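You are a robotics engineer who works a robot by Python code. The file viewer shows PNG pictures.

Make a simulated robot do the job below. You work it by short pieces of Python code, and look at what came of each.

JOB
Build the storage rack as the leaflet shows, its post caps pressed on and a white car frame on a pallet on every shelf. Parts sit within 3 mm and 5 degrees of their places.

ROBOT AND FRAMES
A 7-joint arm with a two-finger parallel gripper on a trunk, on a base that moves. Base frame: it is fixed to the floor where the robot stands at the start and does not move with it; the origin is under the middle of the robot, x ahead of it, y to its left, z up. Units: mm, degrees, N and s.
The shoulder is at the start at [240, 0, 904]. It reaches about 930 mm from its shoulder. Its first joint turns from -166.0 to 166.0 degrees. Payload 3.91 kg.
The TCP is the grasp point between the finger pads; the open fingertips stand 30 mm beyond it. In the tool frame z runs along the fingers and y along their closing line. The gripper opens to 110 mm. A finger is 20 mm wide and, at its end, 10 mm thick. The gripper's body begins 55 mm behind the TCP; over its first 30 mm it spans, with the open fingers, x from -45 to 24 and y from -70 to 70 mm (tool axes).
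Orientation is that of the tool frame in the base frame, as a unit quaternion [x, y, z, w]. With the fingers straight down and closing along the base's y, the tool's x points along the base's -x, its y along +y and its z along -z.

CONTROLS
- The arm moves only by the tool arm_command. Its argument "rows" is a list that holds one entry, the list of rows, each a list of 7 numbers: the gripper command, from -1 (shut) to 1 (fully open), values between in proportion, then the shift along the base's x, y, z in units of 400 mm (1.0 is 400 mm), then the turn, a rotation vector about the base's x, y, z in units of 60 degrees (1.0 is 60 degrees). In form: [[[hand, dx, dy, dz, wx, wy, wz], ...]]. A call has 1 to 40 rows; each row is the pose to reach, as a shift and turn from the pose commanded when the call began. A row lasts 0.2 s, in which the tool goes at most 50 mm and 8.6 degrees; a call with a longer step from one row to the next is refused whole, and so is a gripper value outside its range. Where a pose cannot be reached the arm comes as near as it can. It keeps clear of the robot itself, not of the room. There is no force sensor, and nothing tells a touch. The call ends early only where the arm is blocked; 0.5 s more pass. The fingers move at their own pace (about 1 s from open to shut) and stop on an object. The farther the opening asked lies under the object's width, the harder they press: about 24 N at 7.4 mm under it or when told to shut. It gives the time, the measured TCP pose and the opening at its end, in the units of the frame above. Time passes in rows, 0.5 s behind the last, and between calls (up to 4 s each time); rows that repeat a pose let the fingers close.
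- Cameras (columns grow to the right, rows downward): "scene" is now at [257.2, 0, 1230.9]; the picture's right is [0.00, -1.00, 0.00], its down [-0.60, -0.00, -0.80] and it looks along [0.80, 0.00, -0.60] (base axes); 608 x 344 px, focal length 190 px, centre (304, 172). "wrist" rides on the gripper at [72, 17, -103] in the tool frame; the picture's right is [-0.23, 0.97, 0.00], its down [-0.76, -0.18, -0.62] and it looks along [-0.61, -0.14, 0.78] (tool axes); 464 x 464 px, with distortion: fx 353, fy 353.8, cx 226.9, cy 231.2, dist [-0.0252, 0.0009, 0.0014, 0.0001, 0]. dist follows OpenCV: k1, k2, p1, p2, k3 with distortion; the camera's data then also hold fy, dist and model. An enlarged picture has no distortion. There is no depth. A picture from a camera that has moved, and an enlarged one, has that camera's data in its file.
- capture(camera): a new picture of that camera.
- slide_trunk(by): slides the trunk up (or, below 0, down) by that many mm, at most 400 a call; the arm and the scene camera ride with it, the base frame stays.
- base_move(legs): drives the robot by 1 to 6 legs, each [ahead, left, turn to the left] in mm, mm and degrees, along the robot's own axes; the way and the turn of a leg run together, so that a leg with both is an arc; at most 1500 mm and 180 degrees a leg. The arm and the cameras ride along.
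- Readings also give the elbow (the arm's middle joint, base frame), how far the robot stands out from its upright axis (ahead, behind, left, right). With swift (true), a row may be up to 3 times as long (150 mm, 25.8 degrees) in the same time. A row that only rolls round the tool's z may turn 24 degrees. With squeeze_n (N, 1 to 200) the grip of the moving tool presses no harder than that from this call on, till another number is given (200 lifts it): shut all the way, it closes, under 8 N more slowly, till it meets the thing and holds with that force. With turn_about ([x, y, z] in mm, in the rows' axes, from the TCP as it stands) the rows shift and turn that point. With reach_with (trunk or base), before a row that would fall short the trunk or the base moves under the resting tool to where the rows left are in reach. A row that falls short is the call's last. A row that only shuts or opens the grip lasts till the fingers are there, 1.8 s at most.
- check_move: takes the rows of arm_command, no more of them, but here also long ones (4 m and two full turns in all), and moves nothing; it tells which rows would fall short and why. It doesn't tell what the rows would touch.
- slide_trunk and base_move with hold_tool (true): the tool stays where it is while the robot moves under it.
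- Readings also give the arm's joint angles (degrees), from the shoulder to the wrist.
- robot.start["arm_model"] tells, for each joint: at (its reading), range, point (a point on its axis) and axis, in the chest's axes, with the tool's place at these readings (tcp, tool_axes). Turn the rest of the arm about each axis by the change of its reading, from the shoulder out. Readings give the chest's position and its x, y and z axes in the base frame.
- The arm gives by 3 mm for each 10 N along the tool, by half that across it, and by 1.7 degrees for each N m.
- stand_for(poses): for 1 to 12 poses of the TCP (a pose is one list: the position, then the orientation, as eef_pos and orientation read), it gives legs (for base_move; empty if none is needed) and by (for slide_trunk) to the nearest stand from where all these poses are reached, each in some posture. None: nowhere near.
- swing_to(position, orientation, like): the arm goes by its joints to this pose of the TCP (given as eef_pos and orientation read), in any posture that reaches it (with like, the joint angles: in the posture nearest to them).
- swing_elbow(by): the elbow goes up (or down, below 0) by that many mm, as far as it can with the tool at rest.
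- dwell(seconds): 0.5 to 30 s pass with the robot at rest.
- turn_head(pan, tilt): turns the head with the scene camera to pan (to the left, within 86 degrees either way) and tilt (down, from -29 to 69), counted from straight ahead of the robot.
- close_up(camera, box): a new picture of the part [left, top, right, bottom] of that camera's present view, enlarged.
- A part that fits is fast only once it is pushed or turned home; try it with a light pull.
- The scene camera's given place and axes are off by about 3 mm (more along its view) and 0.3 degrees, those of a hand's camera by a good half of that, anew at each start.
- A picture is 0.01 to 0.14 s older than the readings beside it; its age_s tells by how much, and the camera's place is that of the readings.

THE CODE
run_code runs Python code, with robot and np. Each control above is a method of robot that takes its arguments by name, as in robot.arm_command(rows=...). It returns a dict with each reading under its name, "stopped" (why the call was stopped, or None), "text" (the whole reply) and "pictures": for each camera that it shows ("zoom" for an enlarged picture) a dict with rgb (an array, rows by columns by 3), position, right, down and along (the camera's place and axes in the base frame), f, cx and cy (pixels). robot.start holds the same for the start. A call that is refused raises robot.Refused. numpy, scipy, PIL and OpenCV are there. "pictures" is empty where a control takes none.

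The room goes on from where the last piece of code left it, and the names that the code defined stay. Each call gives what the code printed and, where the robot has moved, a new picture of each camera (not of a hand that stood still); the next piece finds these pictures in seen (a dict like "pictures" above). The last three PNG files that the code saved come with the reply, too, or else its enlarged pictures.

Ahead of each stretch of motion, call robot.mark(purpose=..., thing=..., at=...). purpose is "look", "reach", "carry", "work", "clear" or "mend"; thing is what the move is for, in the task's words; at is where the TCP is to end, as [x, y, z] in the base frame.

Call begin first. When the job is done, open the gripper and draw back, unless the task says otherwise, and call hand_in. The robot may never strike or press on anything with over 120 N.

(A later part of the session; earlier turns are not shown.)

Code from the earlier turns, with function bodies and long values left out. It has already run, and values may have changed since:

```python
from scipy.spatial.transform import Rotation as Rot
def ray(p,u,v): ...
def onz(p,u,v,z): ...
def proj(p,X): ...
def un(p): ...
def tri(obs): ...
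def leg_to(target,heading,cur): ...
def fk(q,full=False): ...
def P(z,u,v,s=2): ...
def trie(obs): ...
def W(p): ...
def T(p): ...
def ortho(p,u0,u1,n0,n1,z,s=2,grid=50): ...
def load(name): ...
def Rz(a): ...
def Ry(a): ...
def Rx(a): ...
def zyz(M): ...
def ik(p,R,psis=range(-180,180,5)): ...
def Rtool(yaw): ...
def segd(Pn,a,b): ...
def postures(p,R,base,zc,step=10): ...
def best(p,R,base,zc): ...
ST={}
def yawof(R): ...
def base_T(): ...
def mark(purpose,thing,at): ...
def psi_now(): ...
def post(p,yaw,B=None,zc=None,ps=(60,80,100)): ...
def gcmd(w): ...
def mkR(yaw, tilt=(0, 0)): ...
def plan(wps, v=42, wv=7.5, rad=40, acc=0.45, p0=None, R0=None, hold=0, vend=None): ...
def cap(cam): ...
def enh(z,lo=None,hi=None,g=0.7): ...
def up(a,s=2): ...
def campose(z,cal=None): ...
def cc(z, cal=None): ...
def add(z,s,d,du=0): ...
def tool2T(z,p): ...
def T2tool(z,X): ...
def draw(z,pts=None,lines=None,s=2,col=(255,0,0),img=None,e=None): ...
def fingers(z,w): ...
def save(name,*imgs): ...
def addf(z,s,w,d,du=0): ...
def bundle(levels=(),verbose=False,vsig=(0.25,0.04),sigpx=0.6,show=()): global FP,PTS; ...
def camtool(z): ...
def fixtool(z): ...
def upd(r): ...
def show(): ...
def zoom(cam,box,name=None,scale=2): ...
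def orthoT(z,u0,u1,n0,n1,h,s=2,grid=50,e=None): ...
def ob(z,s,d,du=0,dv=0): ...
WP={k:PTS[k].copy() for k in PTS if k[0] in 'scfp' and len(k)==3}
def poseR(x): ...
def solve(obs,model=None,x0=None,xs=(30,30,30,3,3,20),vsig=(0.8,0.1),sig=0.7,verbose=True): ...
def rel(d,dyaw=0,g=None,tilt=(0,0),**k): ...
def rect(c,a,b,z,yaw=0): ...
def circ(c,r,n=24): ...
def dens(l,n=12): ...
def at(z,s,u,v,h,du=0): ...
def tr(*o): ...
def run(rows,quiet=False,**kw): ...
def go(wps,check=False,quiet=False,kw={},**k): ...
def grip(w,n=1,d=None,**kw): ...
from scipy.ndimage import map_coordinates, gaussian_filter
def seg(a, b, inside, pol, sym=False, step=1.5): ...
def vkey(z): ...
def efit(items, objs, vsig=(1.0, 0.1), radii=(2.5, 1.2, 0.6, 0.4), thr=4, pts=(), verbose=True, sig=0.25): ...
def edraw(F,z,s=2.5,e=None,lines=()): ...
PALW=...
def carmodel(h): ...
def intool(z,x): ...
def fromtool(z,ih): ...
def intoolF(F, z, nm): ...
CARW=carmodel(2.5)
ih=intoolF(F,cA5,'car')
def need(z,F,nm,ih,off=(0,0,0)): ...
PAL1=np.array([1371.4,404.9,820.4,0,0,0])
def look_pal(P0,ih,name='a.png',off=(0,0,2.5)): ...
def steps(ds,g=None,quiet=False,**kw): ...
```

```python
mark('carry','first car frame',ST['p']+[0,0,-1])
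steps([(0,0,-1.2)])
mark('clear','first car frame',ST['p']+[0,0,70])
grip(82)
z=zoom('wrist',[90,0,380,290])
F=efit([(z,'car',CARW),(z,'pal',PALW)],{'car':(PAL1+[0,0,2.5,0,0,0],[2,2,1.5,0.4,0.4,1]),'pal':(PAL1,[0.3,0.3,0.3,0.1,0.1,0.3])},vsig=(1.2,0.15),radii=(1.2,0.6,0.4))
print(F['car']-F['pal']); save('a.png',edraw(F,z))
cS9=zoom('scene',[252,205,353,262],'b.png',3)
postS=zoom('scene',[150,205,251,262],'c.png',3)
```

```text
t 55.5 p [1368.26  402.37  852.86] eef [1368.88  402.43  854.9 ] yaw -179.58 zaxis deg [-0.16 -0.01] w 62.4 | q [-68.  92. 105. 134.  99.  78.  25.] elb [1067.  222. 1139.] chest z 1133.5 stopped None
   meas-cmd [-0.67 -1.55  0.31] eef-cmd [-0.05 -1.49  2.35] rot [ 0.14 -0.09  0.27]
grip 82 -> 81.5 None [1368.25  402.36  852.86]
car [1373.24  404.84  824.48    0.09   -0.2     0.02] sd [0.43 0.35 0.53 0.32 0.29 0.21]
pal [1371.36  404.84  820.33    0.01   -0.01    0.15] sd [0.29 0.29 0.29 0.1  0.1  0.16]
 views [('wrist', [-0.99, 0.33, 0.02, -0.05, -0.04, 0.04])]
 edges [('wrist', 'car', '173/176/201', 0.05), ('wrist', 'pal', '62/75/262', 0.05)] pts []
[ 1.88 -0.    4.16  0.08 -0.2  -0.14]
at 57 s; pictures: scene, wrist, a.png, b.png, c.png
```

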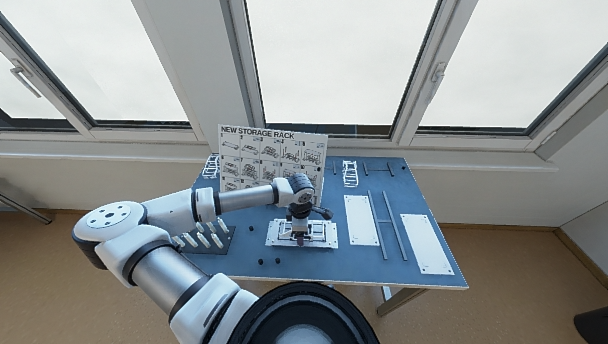

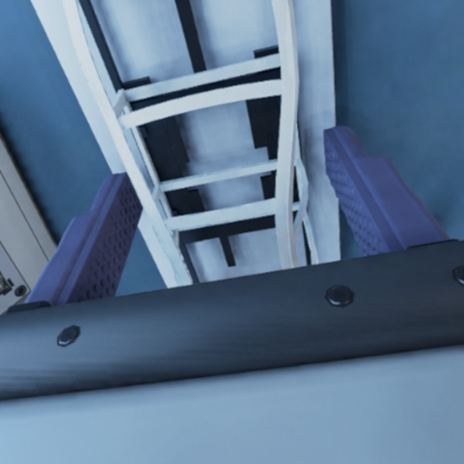

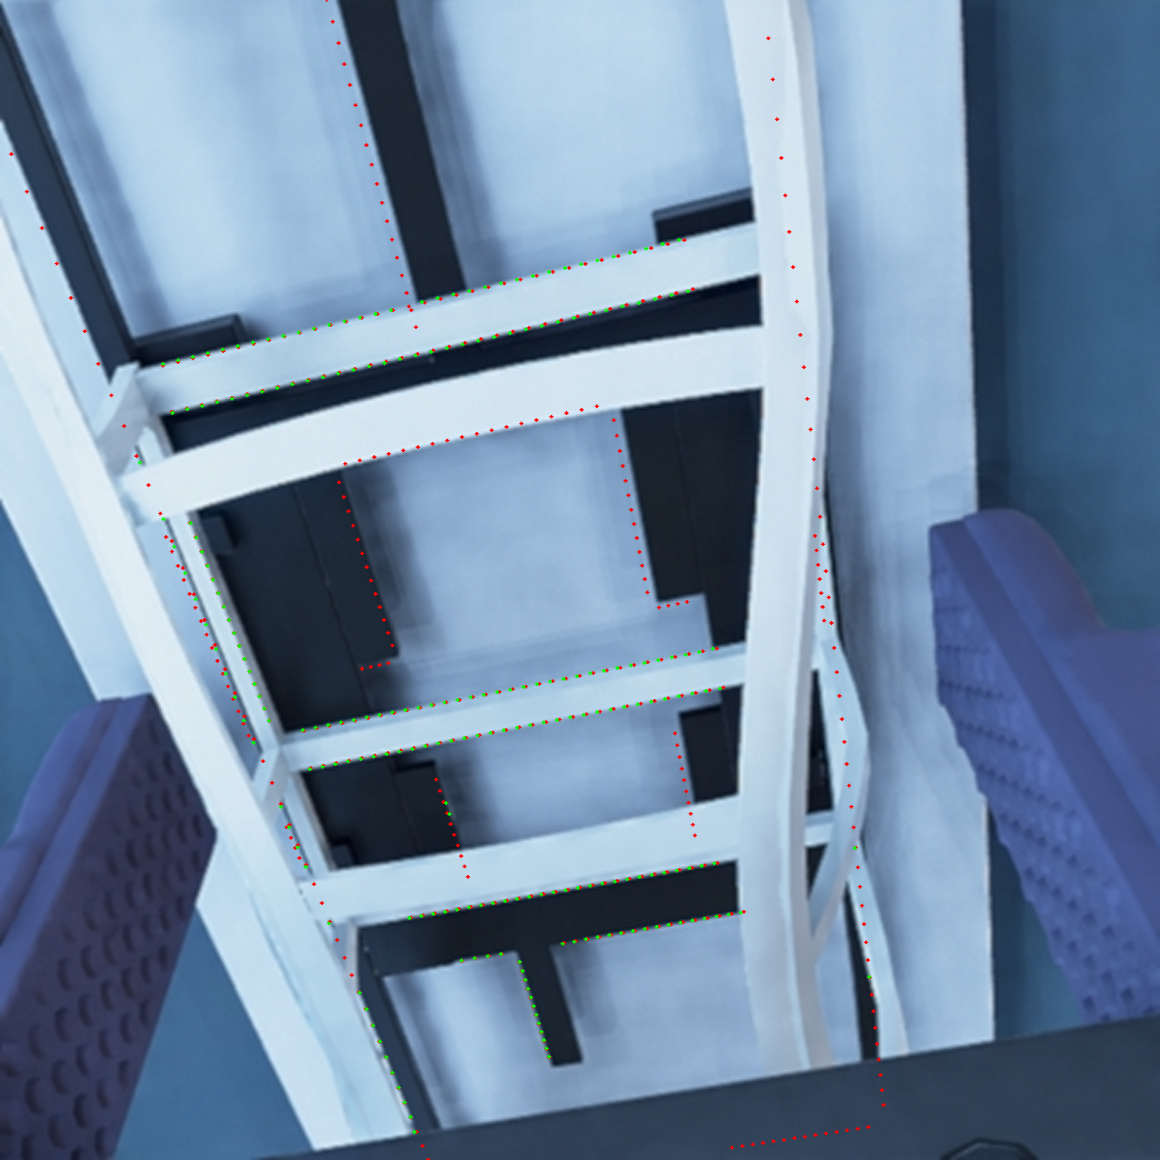

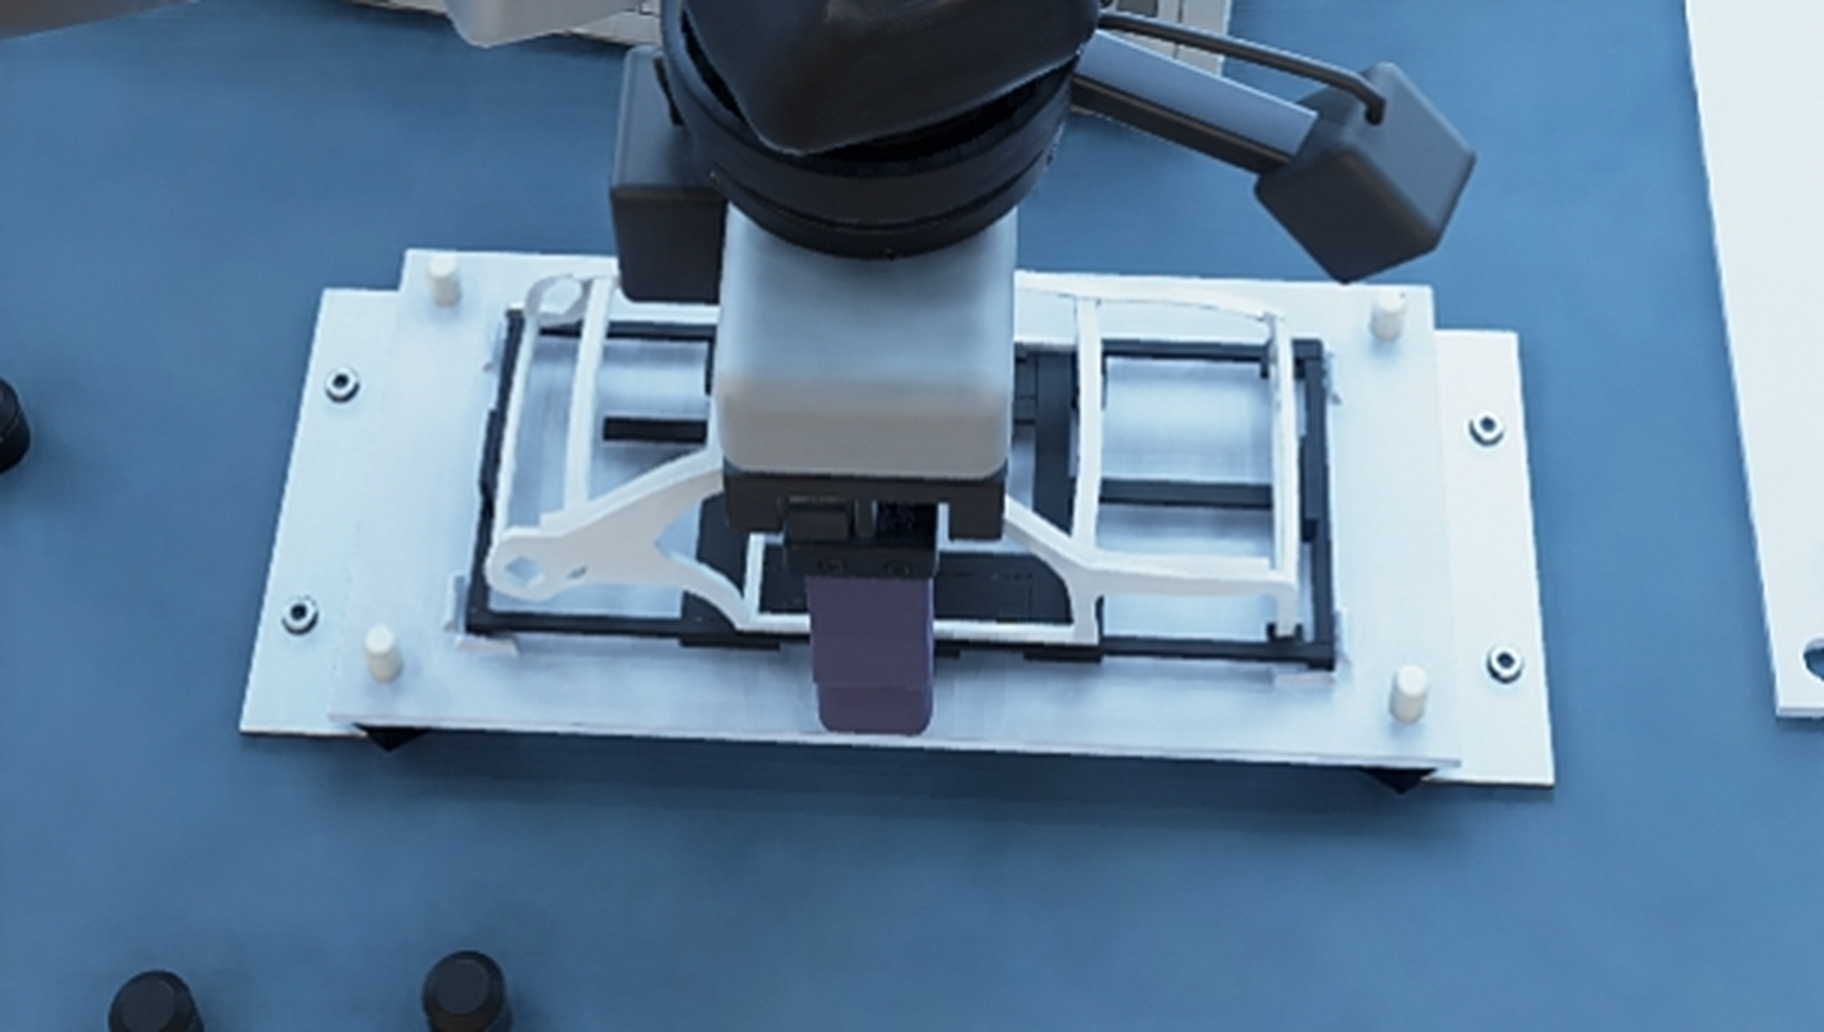

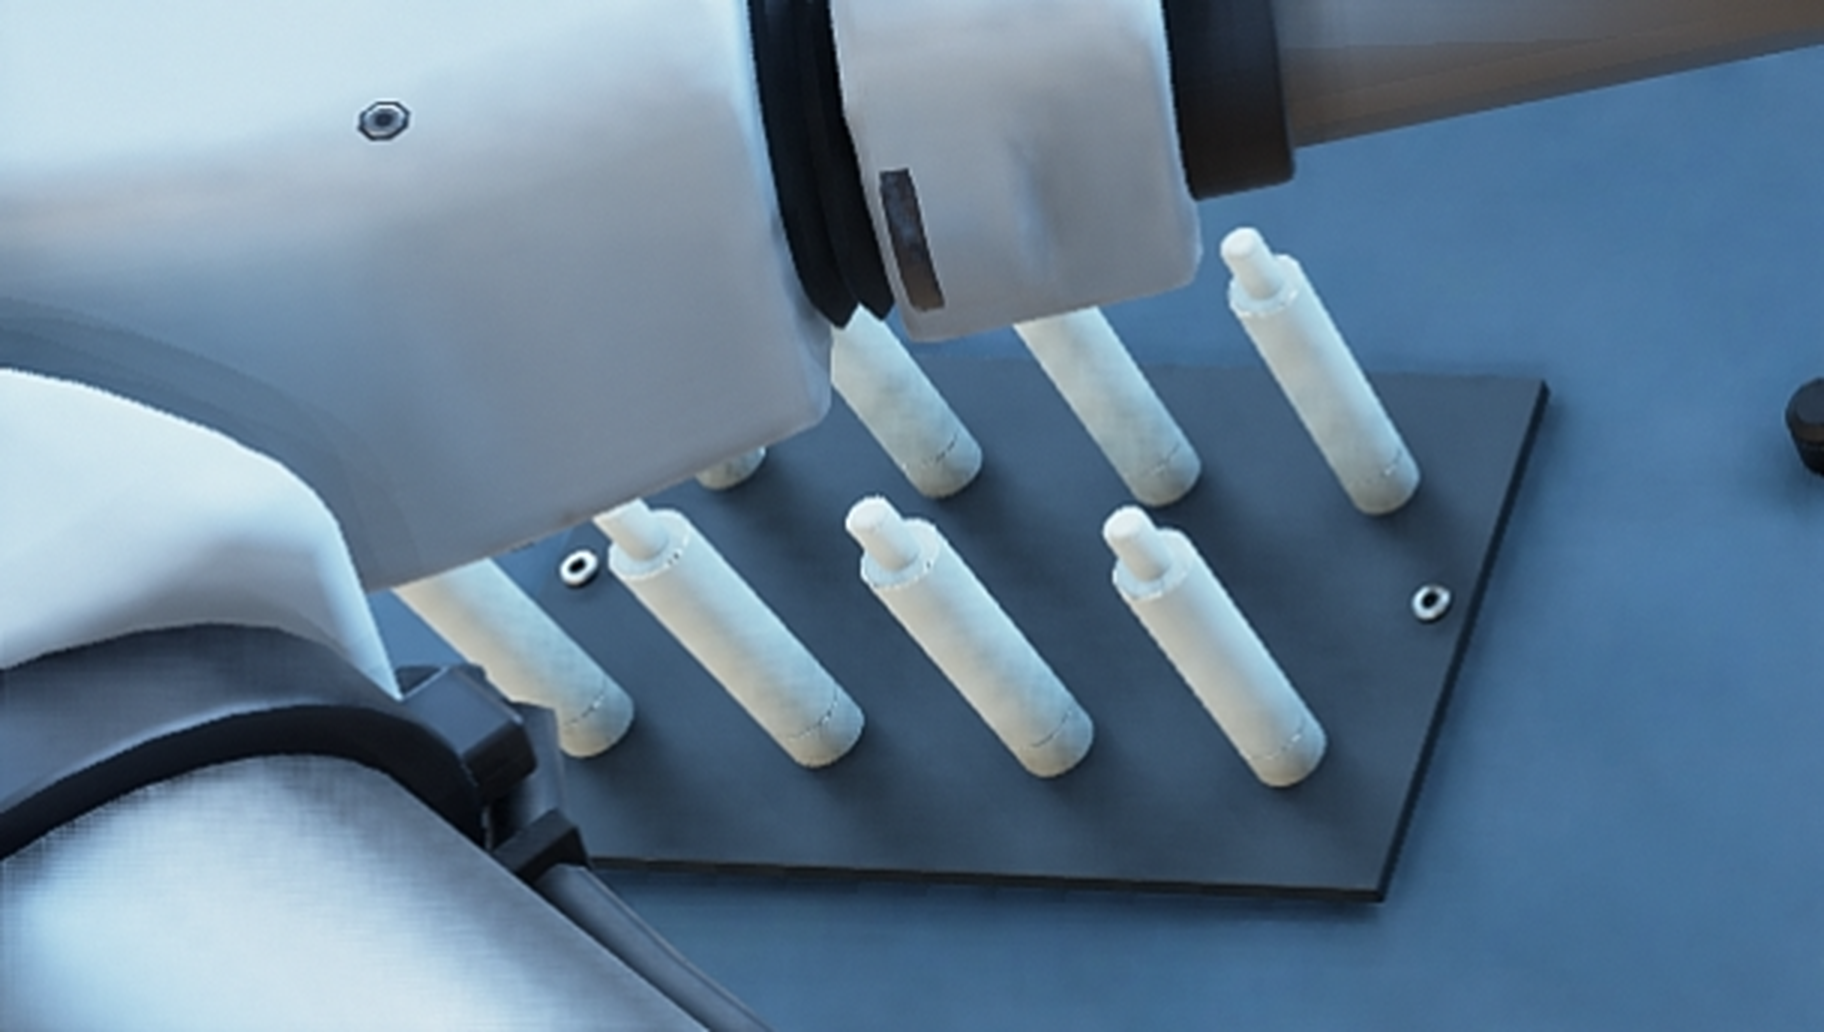

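```python
F=efit([(z,'pal',PALW)],{'pal':(PAL1+[0,-1,0,0,0,0],[0.5,0.5,0.3,0.1,0.1,0.5])},vsig=(1.2,0.15),radii=(2.5,1.2,0.6,0.4)); tp_=intoolF(F,z,'pal')
F=efit([(z,'car',CARW)],{'car':(fromtool(z,ih),[2,2,1,0.3,0.3,1])},vsig=(0.1,0.02),radii=(1.2,0.6,0.4)); tc_=intoolF(F,z,'car')
print(fromtool(z,tc_)-fromtool(z,tp_))
pz0=load('013_zoom'); pz0['cam']='scene'
print('tipF4',tr((postS,3,1125,527),(pz0,2,710,349)),'tipF3',tr((postS,3,869,517),(pz0,2,544,344)))
print('shoulderF4',tr((postS,3,1151,565),(pz0,2,735,383)),'baseF4',tr((postS,3,1288,750),(pz0,2,852,542)),'screwL',tr((postS,3,578,567),(pz0,2,421,446)))
print('plate FR',tr((postS,3,1381,891),(pz0,2,905,621)))
for nm,uv in dict(F1=(594,720),F2=(823,730),F3=(1055,740),F4=(1288,750),B1=(728,455),B2=(945,462),B3=(1163,472),B4=(1385,481)).items(): print(nm,at(postS,3,*uv,804))
```

```text
pal [1371.63  403.74  820.5     0.02   -0.02   -0.1 ] sd [0.46 0.46 0.29 0.1  0.09 0.15]
 views [('wrist', [-0.59, 0.14, 2.17, -0.05, 0.03, 0.02])]
 edges [('wrist', 'pal', '129/138/262', 0.05)] pts []
car [1373.52  402.54  824.59    0.19   -0.6     0.  ] sd [0.13 0.13 0.19 0.25 0.17 0.13]
 views [('wrist', [0.0, 0.0, -0.0, -0.0, 0.0, 0.0])]
 edges [('wrist', 'car', '201/201/201', 0.04)] pts []
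[ 0.46 -0.36  2.54  0.14 -0.53  0.1 ]
tipF4 (array([1096.25,  344.03,  896.01]), np.float64(0.2)) tipF3 (array([1051.19,  344.2 ,  895.59]), np.float64(0.1))
shoulderF4 (array([1095.92,  344.24,  881.81]), np.float64(0.0)) baseF4 (array([1097.68,  343.12,  809.39]), np.float64(0.1)) screwL (array([943.02, 374.19, 807.22]), np.float64(0.1))
plate FR (array([1122.62,  319.44,  805.59]), np.float64(0.1))
F1 [959.45 345.39 804.  ]
F2 [1004.47  345.38  804.  ]
F3 [1049.85  345.39  804.  ]
F4 [1095.2   345.41  804.  ]
B1 [959.33 400.68 804.  ]
B2 [1004.28  401.07  804.  ]
B3 [1049.52  400.83  804.  ]
B4 [1095.28  400.83  804.  ]
at 57 s; pictures: none, as the robot has not moved
```

```python
# level the commanded tool again on the way
mark('reach','first post',[1096.1,399.8,884])
go([rel([0,0,75]),((1240,402,965),180,45),((1096.1,399.8,965),180,36),((1096.1,399.8,932),180,36)],rad=[35,60,22],check=True)
z=zoom('wrist',[120,20,360,260],'a.png',2.5); pw1=z
```

```text
t 59.1 p [1093.32  400.18  929.05] eef [1093.11  399.47  929.7 ] yaw 179.95 zaxis deg [-0.03 -0.14] w 36.7 | q [-96.  95.  93. 115.  87.  85.  75.] elb [1034.   48. 1162.] chest z 1135.7 stopped None
   meas-cmd [-3.47 -1.17 -2.63] eef-cmd [-3.68 -1.88 -1.98] rot [-0.01 -0.06  0.22]
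at 59 s; pictures: scene, wrist, a.png
```

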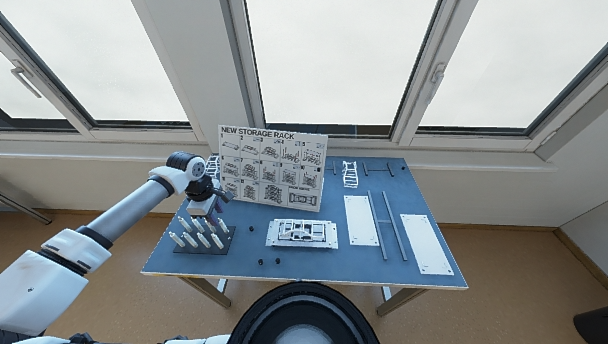

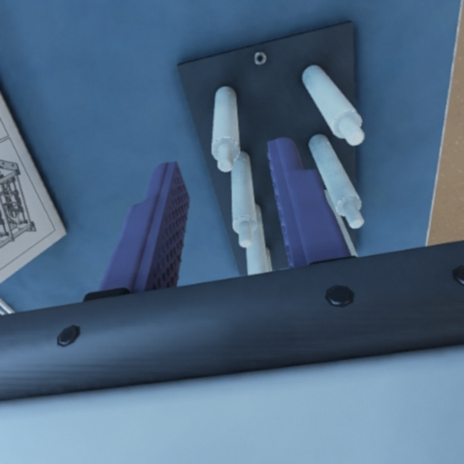

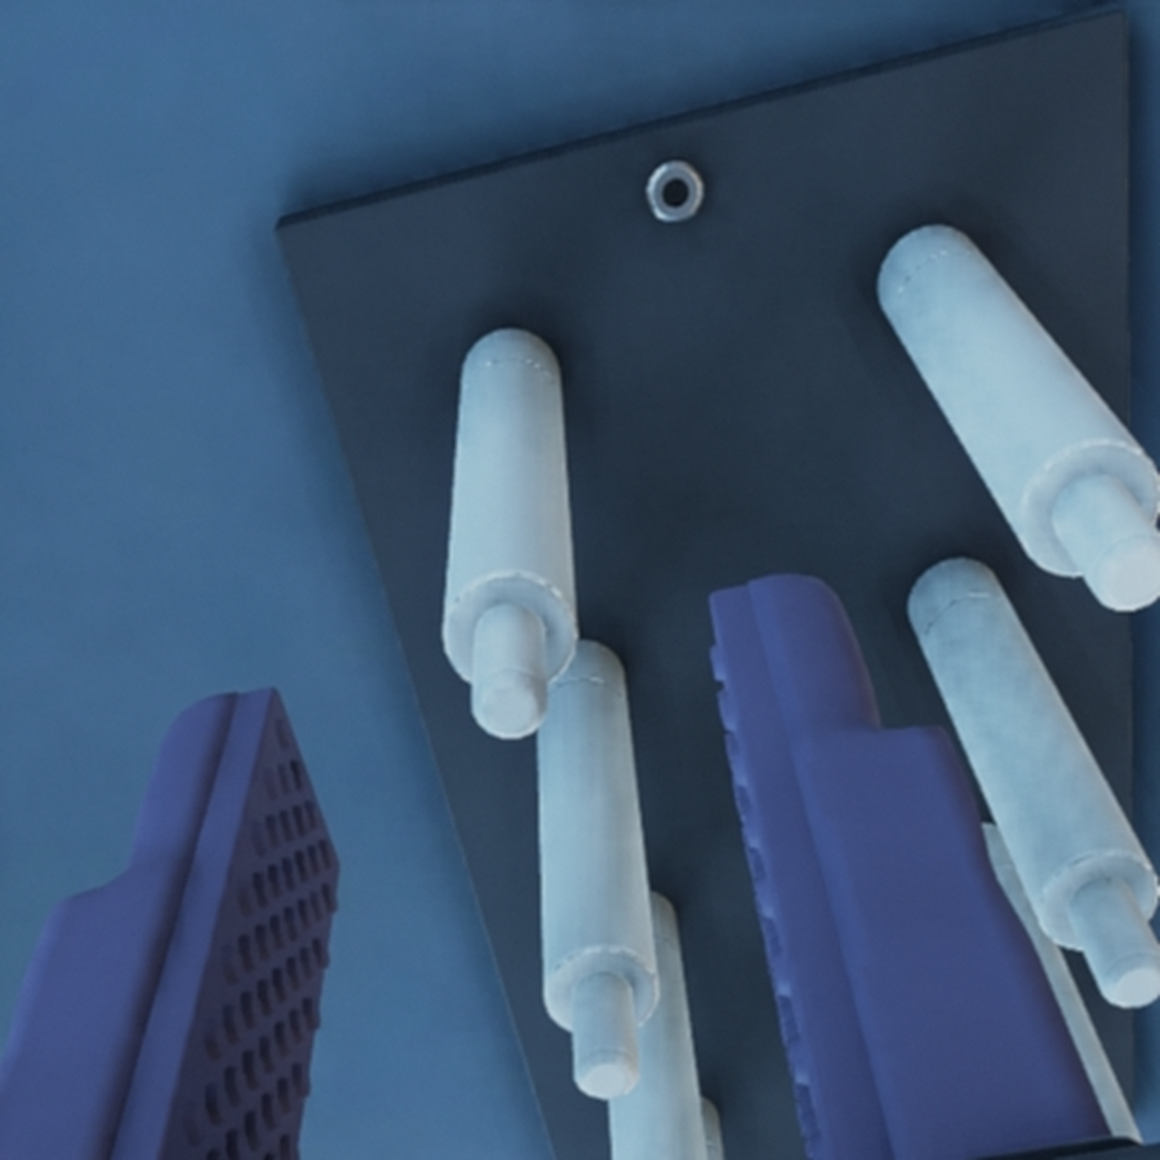

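```python
BIAS=np.array([-2.8,-0.8,-1.3]); BIASR=Rot.from_rotvec(np.radians([0,-0.06,0.25])).as_matrix()
def goabs(wps,**k): return go(wps,p0=ST['cp']+BIAS,R0=BIASR@ST['cR'],**k)
def arc(r,z,a0,a1,pol,n=12,inside=-1):
    t=np.radians(np.linspace(a0,a1,n)); return [np.r_[r*np.cos(a),r*np.sin(a),z,-np.sin(a),np.cos(a),0,inside*np.cos(a),inside*np.sin(a),0,pol] for a in t]
def viewang(z,x):
    o=poseR(x).T@(cc(z)['position']-np.array(x[:3])); return np.degrees(np.arctan2(o[1],o[0])),np.hypot(o[0],o[1])
def sil(z,x,r,z0,z1,pol,step=2.5,sides=(1,-1)):
    a,dh=viewang(z,x); b=np.degrees(np.arccos(min(r/dh,1))); out=[]
    for s in sides:
        c,s_=np.cos(np.radians(a+s*b)),np.sin(np.radians(a+s*b)); out+=seg((r*c,r*s_,z0),(r*c,r*s_,z1),(-c,-s_,0),pol,False,step)
    return out
PR=7.0;PL=76.4;TR=3.2;TL=14.
def postmodel(z,x,top=True,pol=1,z1=None,PR_=None):
    r=PR_ or PR; a,_=viewang(z,x); m=sil(z,x,r,1,z1 or PL-1,pol)+arc(r,0,a-75,a+75,pol,20)
    if top: m+=arc(r,PL,a+95,a+135,pol,5)+arc(r,PL,a-135,a-95,pol,5)
    return m
zt=zoom('wrist',[190,130,270,210]); zb=zoom('wrist',[185,75,265,155])
save('a.png',up(enh(zt,60,220,1.3)),up(enh(zb,40,220,1.3)))
for r_ in (6.8,7.0,7.2,7.4):
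    x0=np.array([1096.1,399.8,805.6,0,0,0])
    F=efit([(pw1,'p',postmodel(pw1,x0,False,PR_=r_))],{'p':(x0,[3,3,0.5,0.1,0.1,0.001])},vsig=(0.01,0.01),radii=(4,2,1,0.5))
save('b.png',edraw(F,pw1))
```

```text
p [1095.05  400.41  805.13   -0.     -0.04    0.  ] sd [0.16 0.08 0.49 0.07 0.1  0.  ]
 views [('wrist', [0.0, 0.0, -0.0, -0.0, 0.0, 0.0])]
 edges [('wrist', 'p', '60/78/78', 0.14)] pts []
p [1095.01  400.67  805.4    -0.01   -0.01    0.  ] sd [0.18 0.08 0.5  0.07 0.1  0.  ]
 views [('wrist', [0.0, 0.0, -0.0, -0.0, -0.0, -0.0])]
 edges [('wrist', 'p', '45/66/78', 0.1)] pts []
p [1094.99  400.92  805.56    0.02   -0.      0.  ] sd [0.19 0.08 0.5  0.08 0.1  0.  ]
 views [('wrist', [0.0, -0.0, -0.0, 0.0, 0.0, 0.0])]
 edges [('wrist', 'p', '42/47/78', 0.05)] pts []
p [1094.91  401.14  805.58    0.03   -0.      0.  ] sd [0.2  0.08 0.5  0.08 0.1  0.  ]
 views [('wrist', [0.0, -0.0, -0.0, 0.0, 0.0, 0.0])]
 edges [('wrist', 'p', '41/45/78', 0.05)] pts []
at 59 s; pictures: a.png, b.png
```

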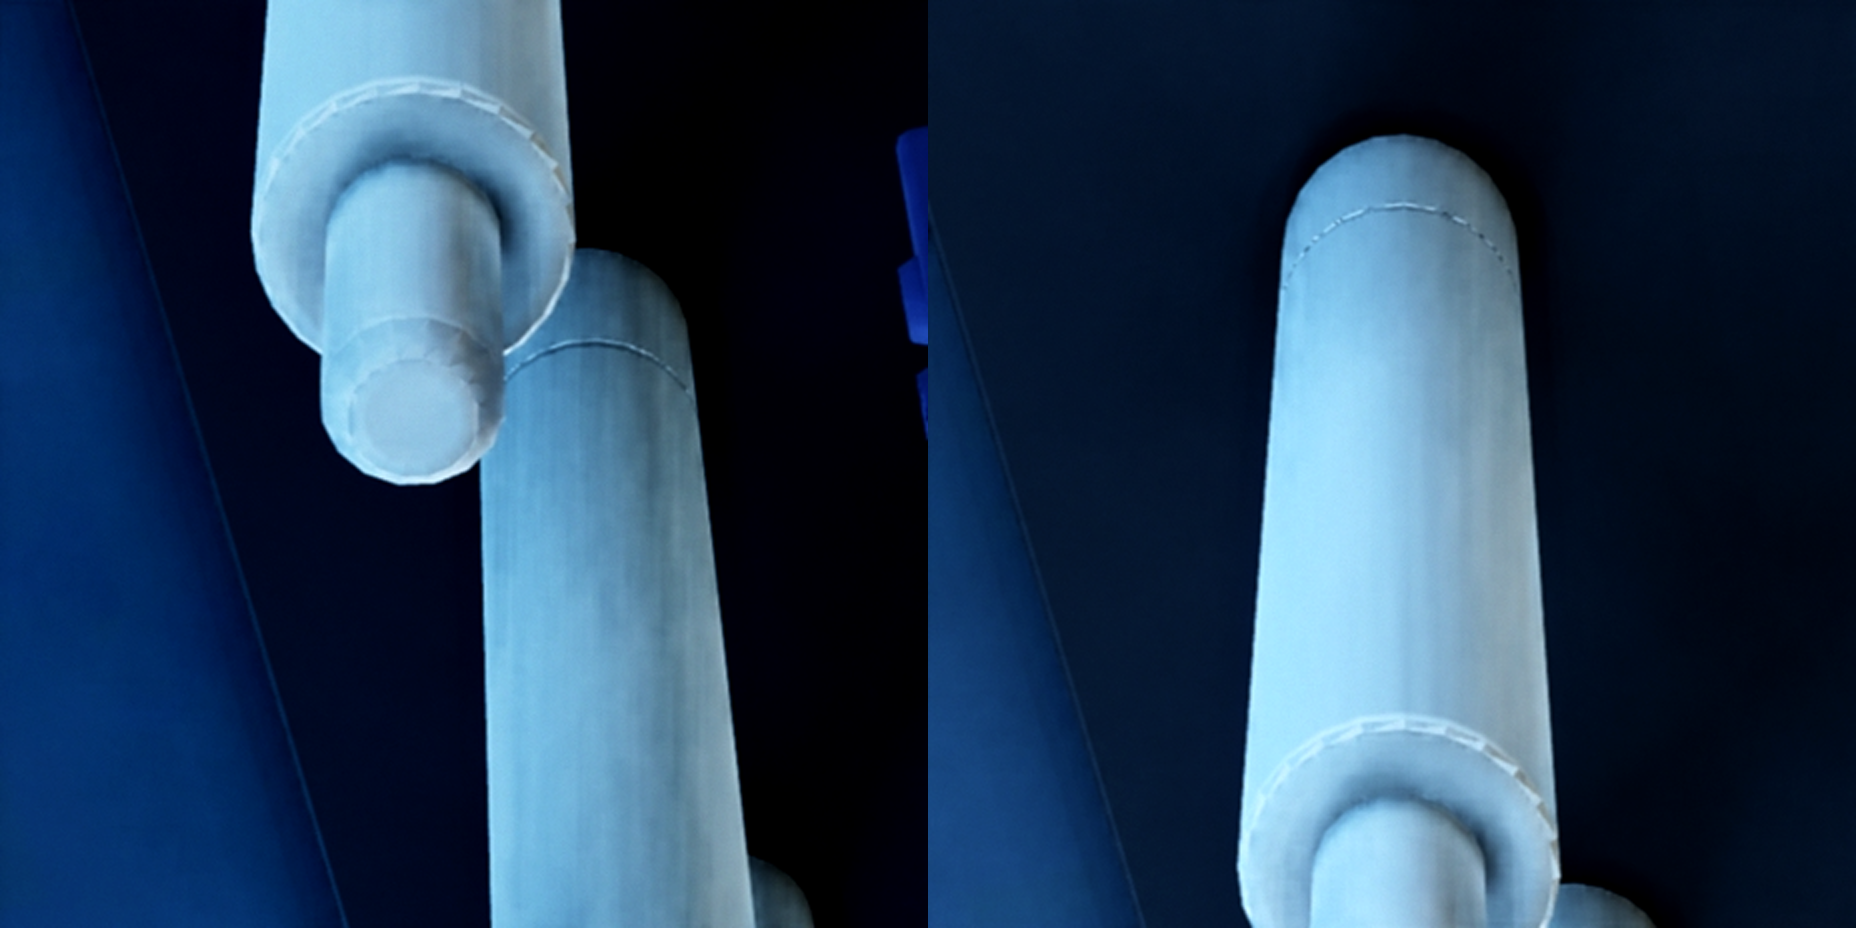

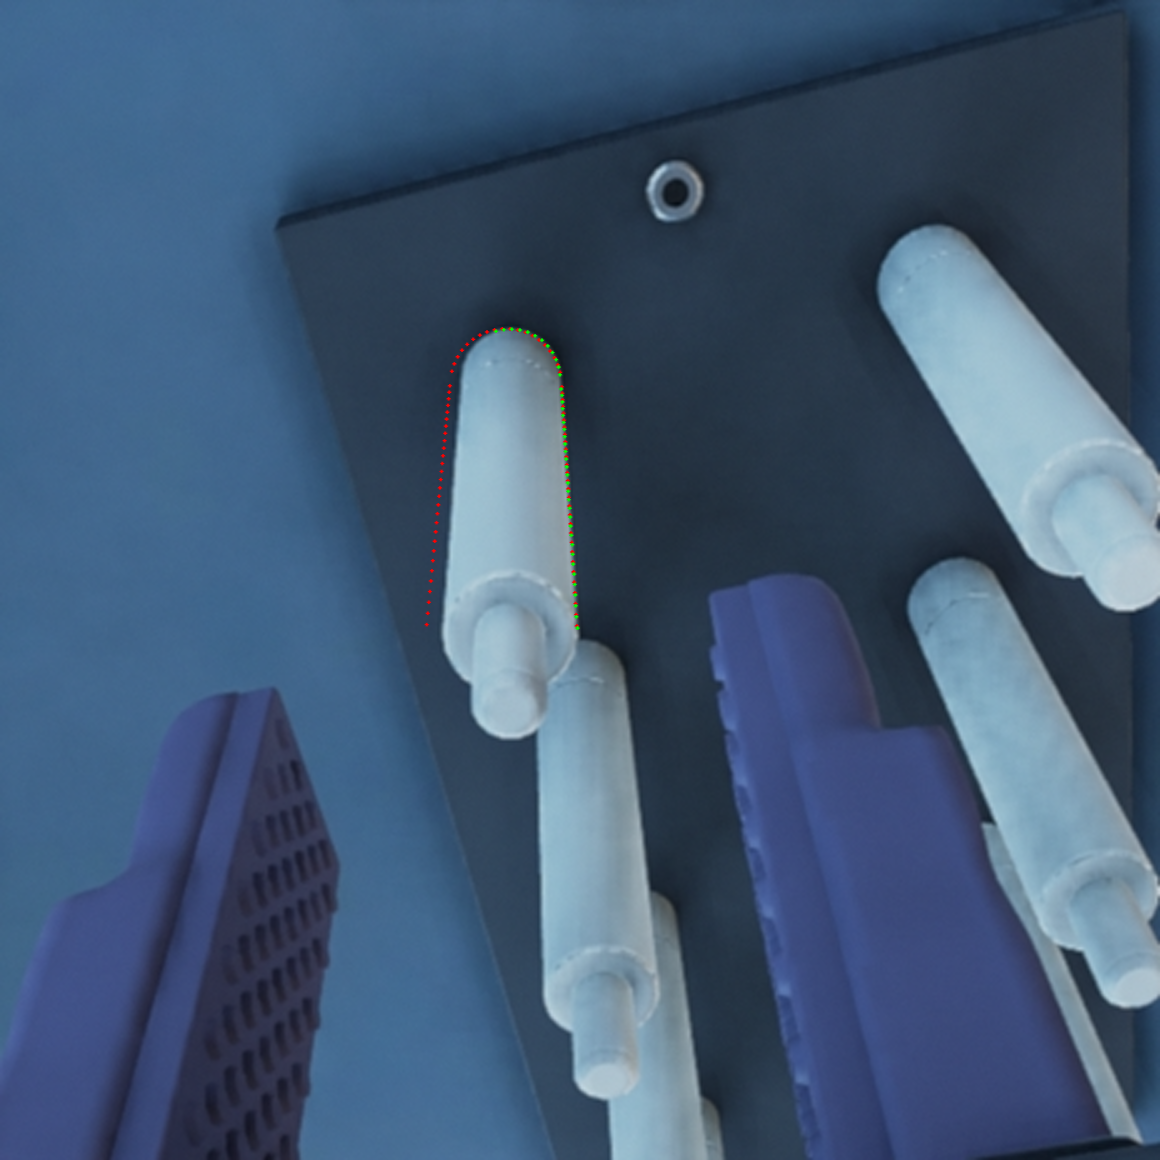

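```python
print('tip',tr((zt,2,414,418),(postS,3,1242,246)),'shoulder',tr((zt,2,413,224),(postS,3,1264,284)),'base',tr((zb,2,1400-928,243),(postS,3,1385,481)))
for r_ in (6.5,6.6):
    x0=np.array([1095.5,400.2,805.6,0,0,0])
    F=efit([(pw1,'p',postmodel(pw1,x0,False,PR_=r_)),(postS,'p',postmodel(postS,x0,False,PR_=r_))],{'p':(x0,[3,3,3,0.1,0.1,0.001])},vsig=(0.7,0.05),radii=(2,1,0.5))
PR=6.55
x=F['p']; c=F['_cam'](zt)
def axis_h(z,c,x,u,v,s=2):
    o,d=ray(c,(u+0.5)/s-0.5,(v+0.5)/s-0.5); t=((x[:2]-o[:2])@d[:2])/(d[:2]@d[:2]); return o+t*d-x[:3]
print(axis_h(zt,c,x,414,418),axis_h(zt,c,x,413,224))
c=F['_cam'](postS); print(axis_h(zt,c,x,1242,246,3),axis_h(zt,c,x,1264,284,3))
for nm,xy in dict(B4=(1095.5,400.2),F4=(1095.5,345),B3=(1050.3,400.2),F3=(1050.3,345)).items():
    x0=np.r_[xy,805.6,0,0,0]; F=efit([(pw1,'p',postmodel(pw1,x0,False))],{'p':(x0,[3,3,0.01,0.1,0.1,0.001])},vsig=(0.01,0.01),radii=(2,1,0.5),verbose=False); print(nm,F['p'])
```

```text
tip (array([1094.63,  400.34,  894.16]), np.float64(0.8)) shoulder (array([1095.47,  400.03,  881.12]), np.float64(0.0)) base (array([1096.09,  400.06,  805.57]), np.float64(0.1))
p [1096.27  399.64  807.23    0.09   -0.03    0.  ] sd [0.65 0.61 1.12 0.07 0.08 0.  ]
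 views [('scene', [-0.2, -0.36, 0.28, 0.02, -0.01, 0.02]), ('wrist', [0.36, -0.31, -0.05, 0.01, 0.02, 0.01])]
 edges [('wrist', 'p', '78/78/78', 0.02), ('scene', 'p', '78/78/78', 0.05)] pts []
p [1095.14  400.35  804.21    0.09   -0.03   -0.  ] sd [0.65 0.61 1.12 0.07 0.08 0.  ]
 views [('scene', [-0.05, -0.03, -0.08, -0.0, -0.01, 0.0]), ('wrist', [-0.05, -0.04, -0.04, 0.0, 0.02, 0.01])]
 edges [('wrist', 'p', '78/78/78', 0.02), ('scene', 'p', '78/78/78', 0.03)] pts []
[-0.08 -0.32 92.41] [-0.06 -0.23 76.  ]
[ 0.02  0.02 89.56] [-0.07 -0.07 76.42]
B4 [1095.52  400.27  805.6     0.1    -0.02    0.  ]
F4 [1095.69  345.3   805.6     0.06    0.03    0.  ]
B3 [1050.57  400.16  805.6     0.08   -0.      0.  ]
F3 [1050.79  345.25  805.6     0.08    0.03    0.  ]
at 59 s; pictures: none, as the robot has not moved
```

```python
PL=76.2
def post_inhand(x0,name=None):
    z=zoom('wrist',[150,70,310,230]); x0=np.array(x0,float)
    m=postmodel(z,x0,False,z1=42)
    F=efit([(z,'p',m)],{'p':(x0,[3,3,0.7,0.5,0.15,0.001])},vsig=(0.01,0.01),radii=(2.5,1.2,0.5),verbose=False)
    ih=intoolF(F,z,'p'); print('post',F['p'],'inliers',(abs(F['_er'][0])<0.25).sum(),len(m),'bottom in tool',ih[0])
    if name: save(name,edraw(F,z))
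    return ih
go([((1095.5,400.3,905),180,28),((1095.5,400.3,880),180,24)],v=28,rad=10)
ih0=post_inhand([1095.5,400.3,805.6,0,0,0])
grip(0)
ihp=post_inhand([1095.5,400.3,805.6,0,0,0],'a.png')
```

```text
t 60.4 p [1097.52  400.53  880.36] eef [1096.38  400.47  881.2 ] yaw -179.99 zaxis deg [-0.11 -0.11] w 24.4 | q [-96.  92.  98. 115.  92.  82.  74.] elb [1033.   50. 1138.] chest z 1135.7 stopped None
   meas-cmd [-1.45 -0.94 -2.27] eef-cmd [-2.59 -1.01 -1.43] rot [-0.12  0.05  0.23]
post [1095.93  399.67  805.3     0.13   -0.01   -0.  ] inliers 52 52 bottom in tool [-1.45  0.72 75.07]
grip 0 -> 11.9 None [1097.71  400.63  880.55]
post [1095.99  400.29  805.46   -0.11    0.      0.  ] inliers 43 52 bottom in tool [-1.57  0.09 75.09]
at 61 s; pictures: scene, wrist, a.png
```

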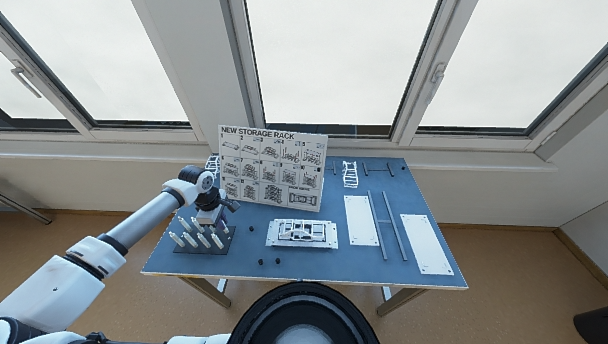

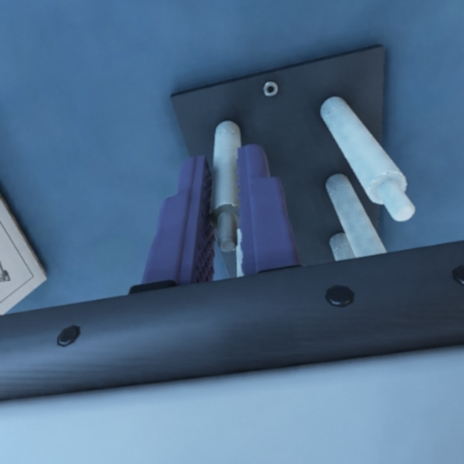

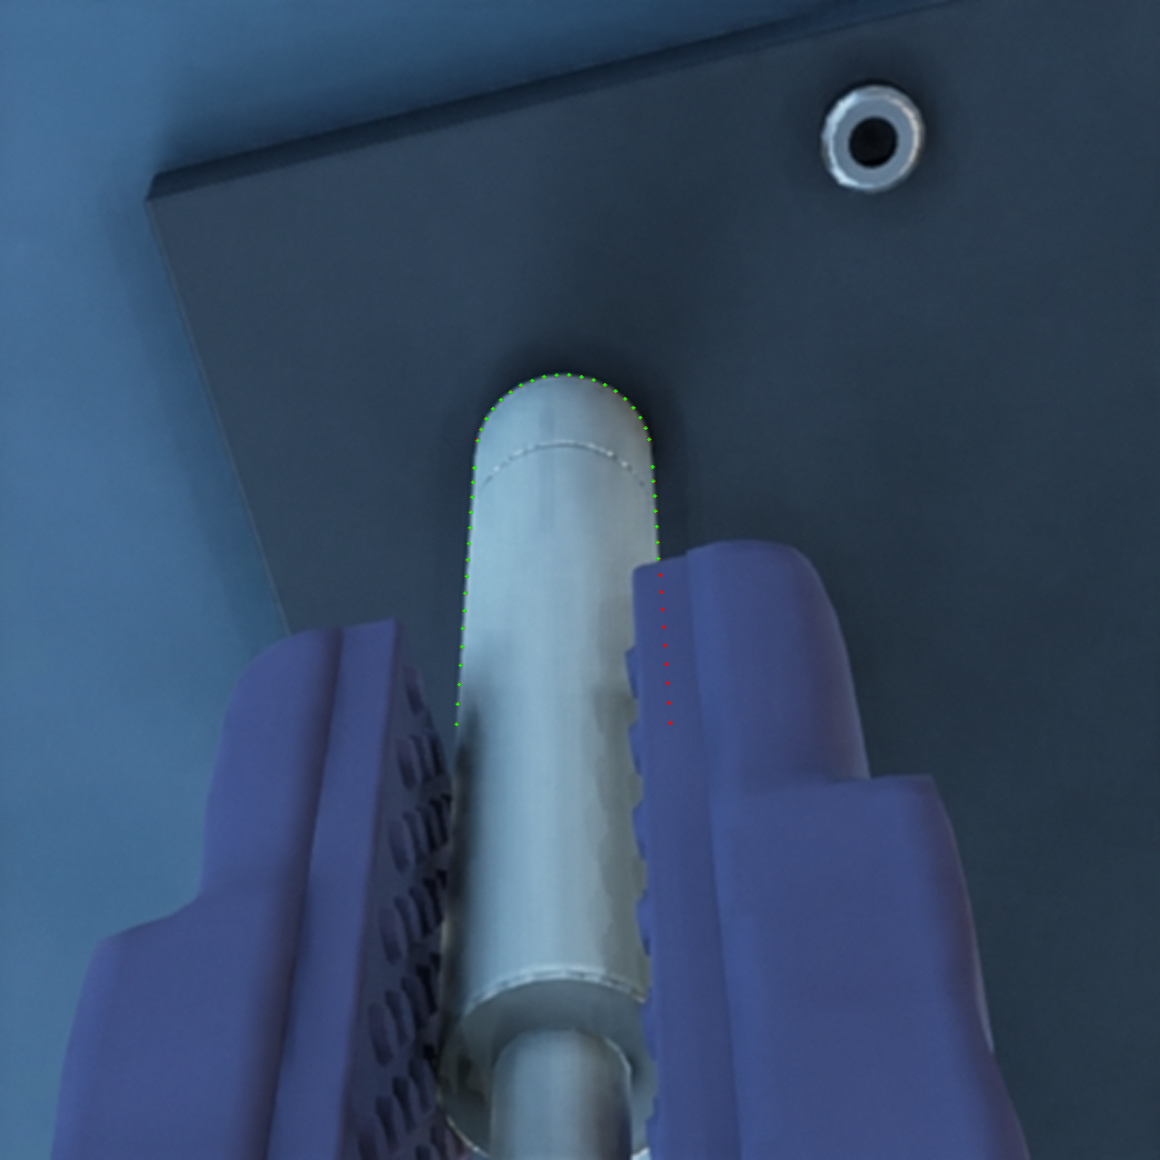

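```python
def tcp_for(target,ih,R=None):
    R=mkR(180) if R is None else R; return np.array(target,float)-R@ih[0]
tg=tcp_for(WP['pBR']+[0,0,20],ihp); print(tg)
mark('carry','first post',tg-[0,0,30.3])
p=ST['cp']+BIAS
goabs([((p[0],p[1],965),BIASR@ST['cR'],0),((tg[0],tg[1],968),180,0),(tg,180,0)],rad=[50,25],check=True,vend=6)
zw=zoom('wrist',[130,30,330,230],'a.png',2.5); zs=zoom('scene',[280,195,381,252],'b.png',3)
```

```text
[1469.77  445.04  919.97]
t 64.8 p [1470.42  445.49  919.86] eef [1470.83  444.91  920.1 ] yaw 179.97 zaxis deg [-0.2  -0.15] w 11.9 | q [-48.  99.  96. 127.  86.  80.  15.] elb [1138.  319. 1186.] chest z 1135.9 stopped None
   meas-cmd [-2.16 -0.35 -1.4 ] eef-cmd [-1.74 -0.94 -1.17] rot [-0.15  0.14  0.22]
at 65 s; pictures: scene, wrist, a.png, b.png
```

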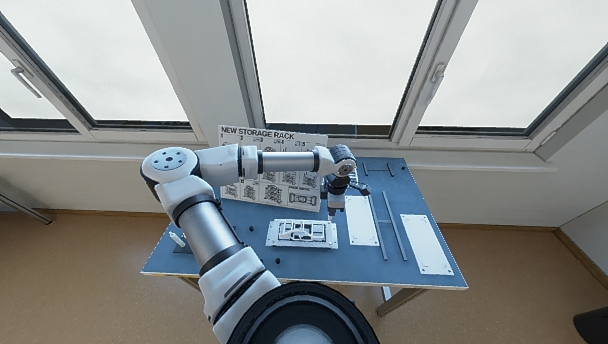

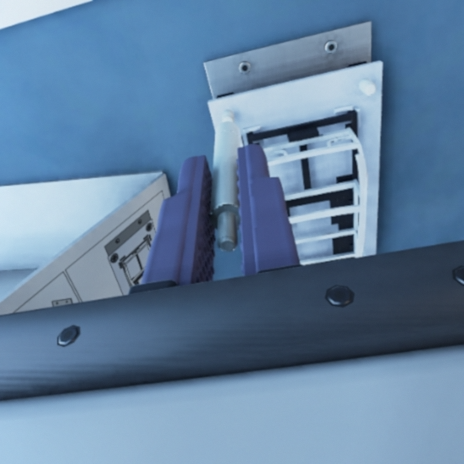

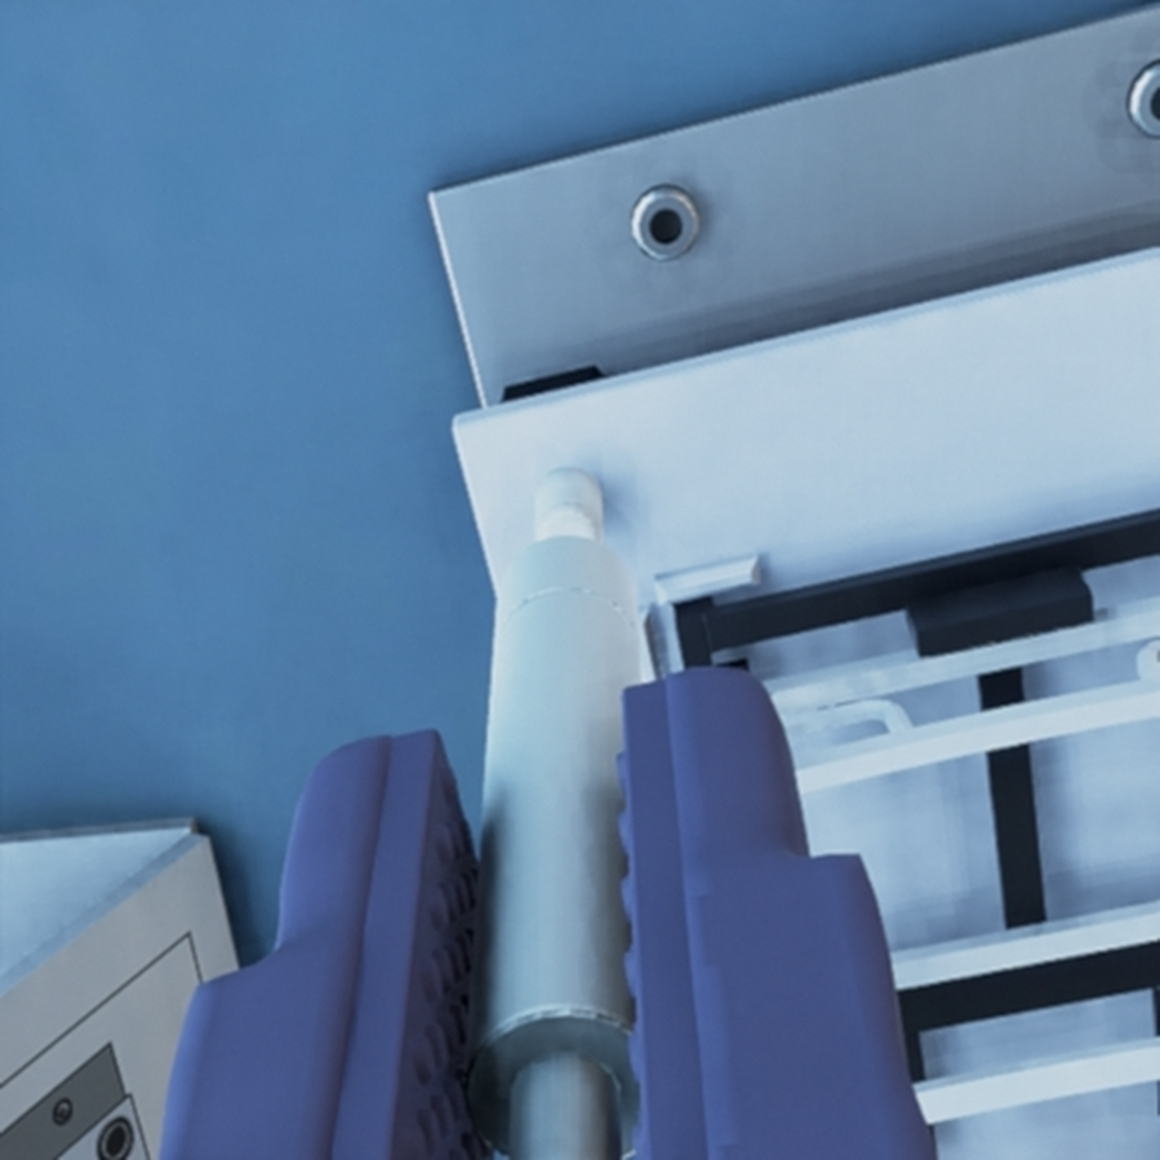

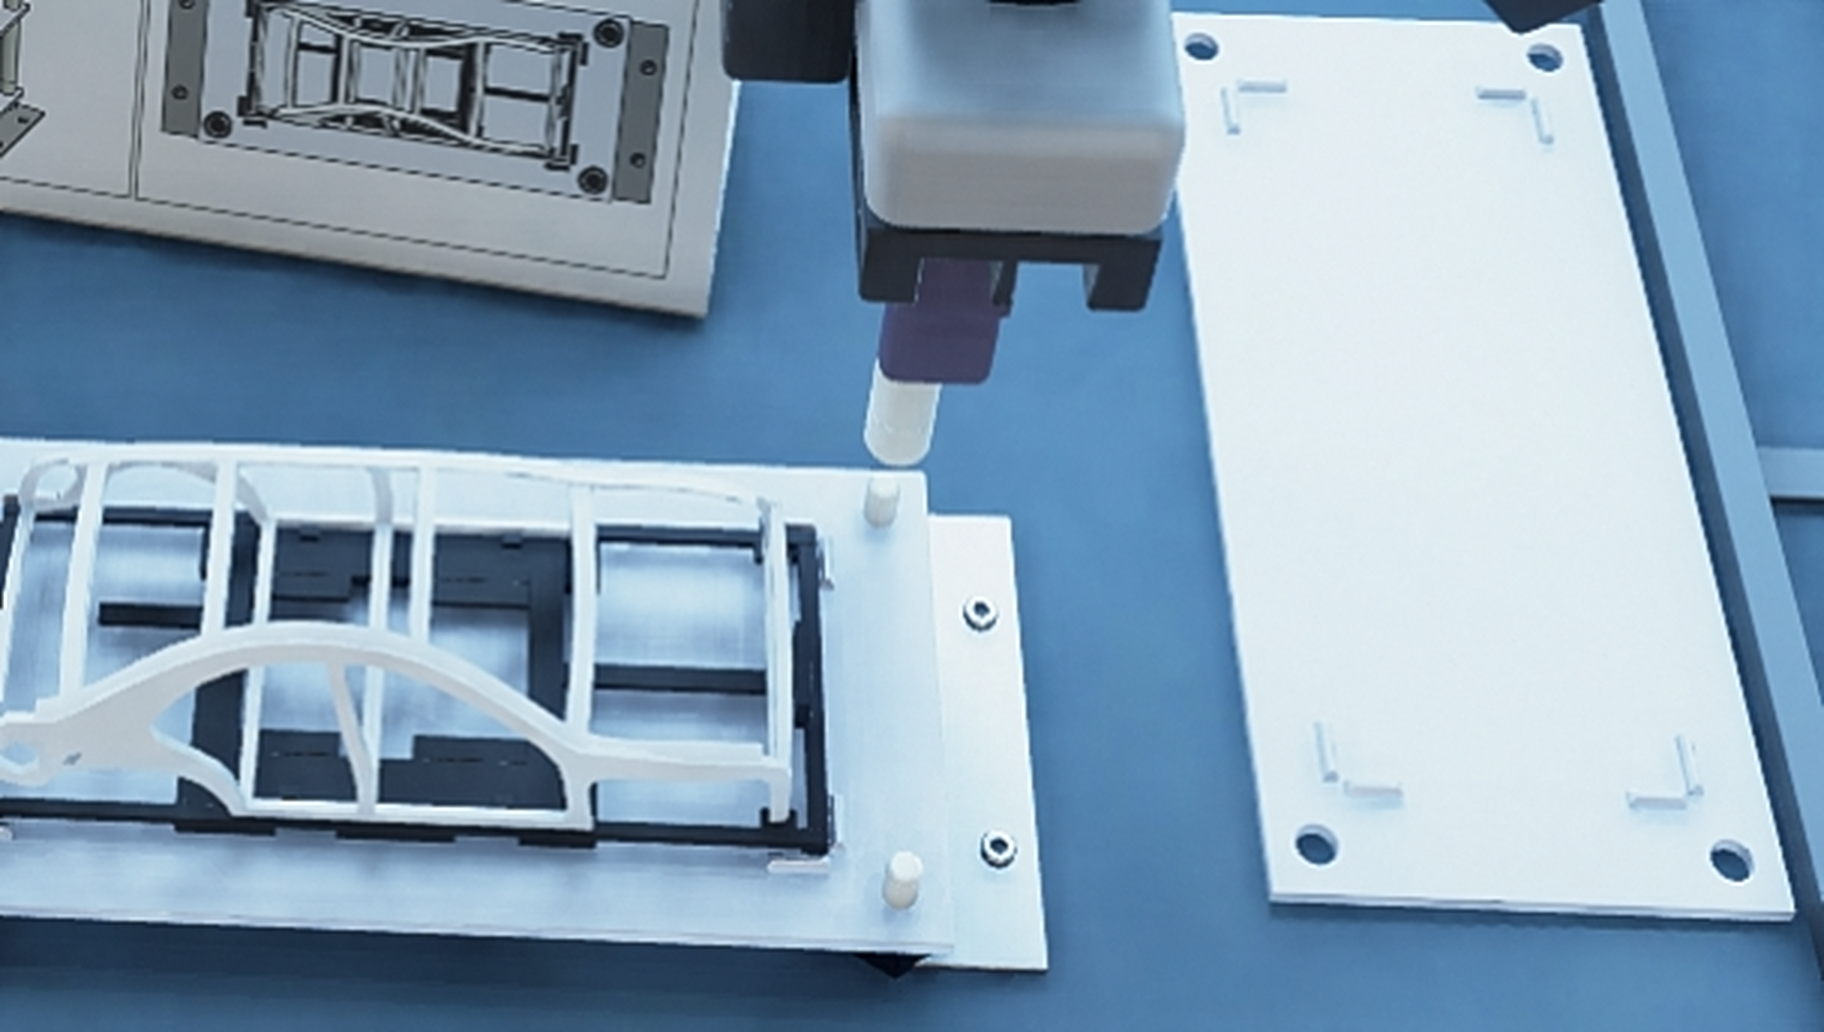

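```python
def chroma(z):
    d={k:v for k,v in z.items() if k!='gray'}; a=z['rgb'].astype(float); d['gray']=gaussian_filter(2.5*(0.5*a[...,0]+0.5*a[...,1]-a[...,2]),1.0); d['isch']=True; return d
zp=zoom('wrist',[190,85,270,165]); zpc=chroma(zp); zsc=chroma(zs)
def showg(z,s=2):
    g=z['gray']; lo,hi=np.percentile(g,[1,99.5]); return np.repeat(up((np.clip((g-lo)/(hi-lo),0,1)*255).astype(np.uint8),s)[...,None],3,2)
save('a.png',up(enh(zp,120,240,1.5)),showg(zpc))
save('b.png',showg(zsc,3))
```

```text
at 65 s; pictures: a.png, b.png
```

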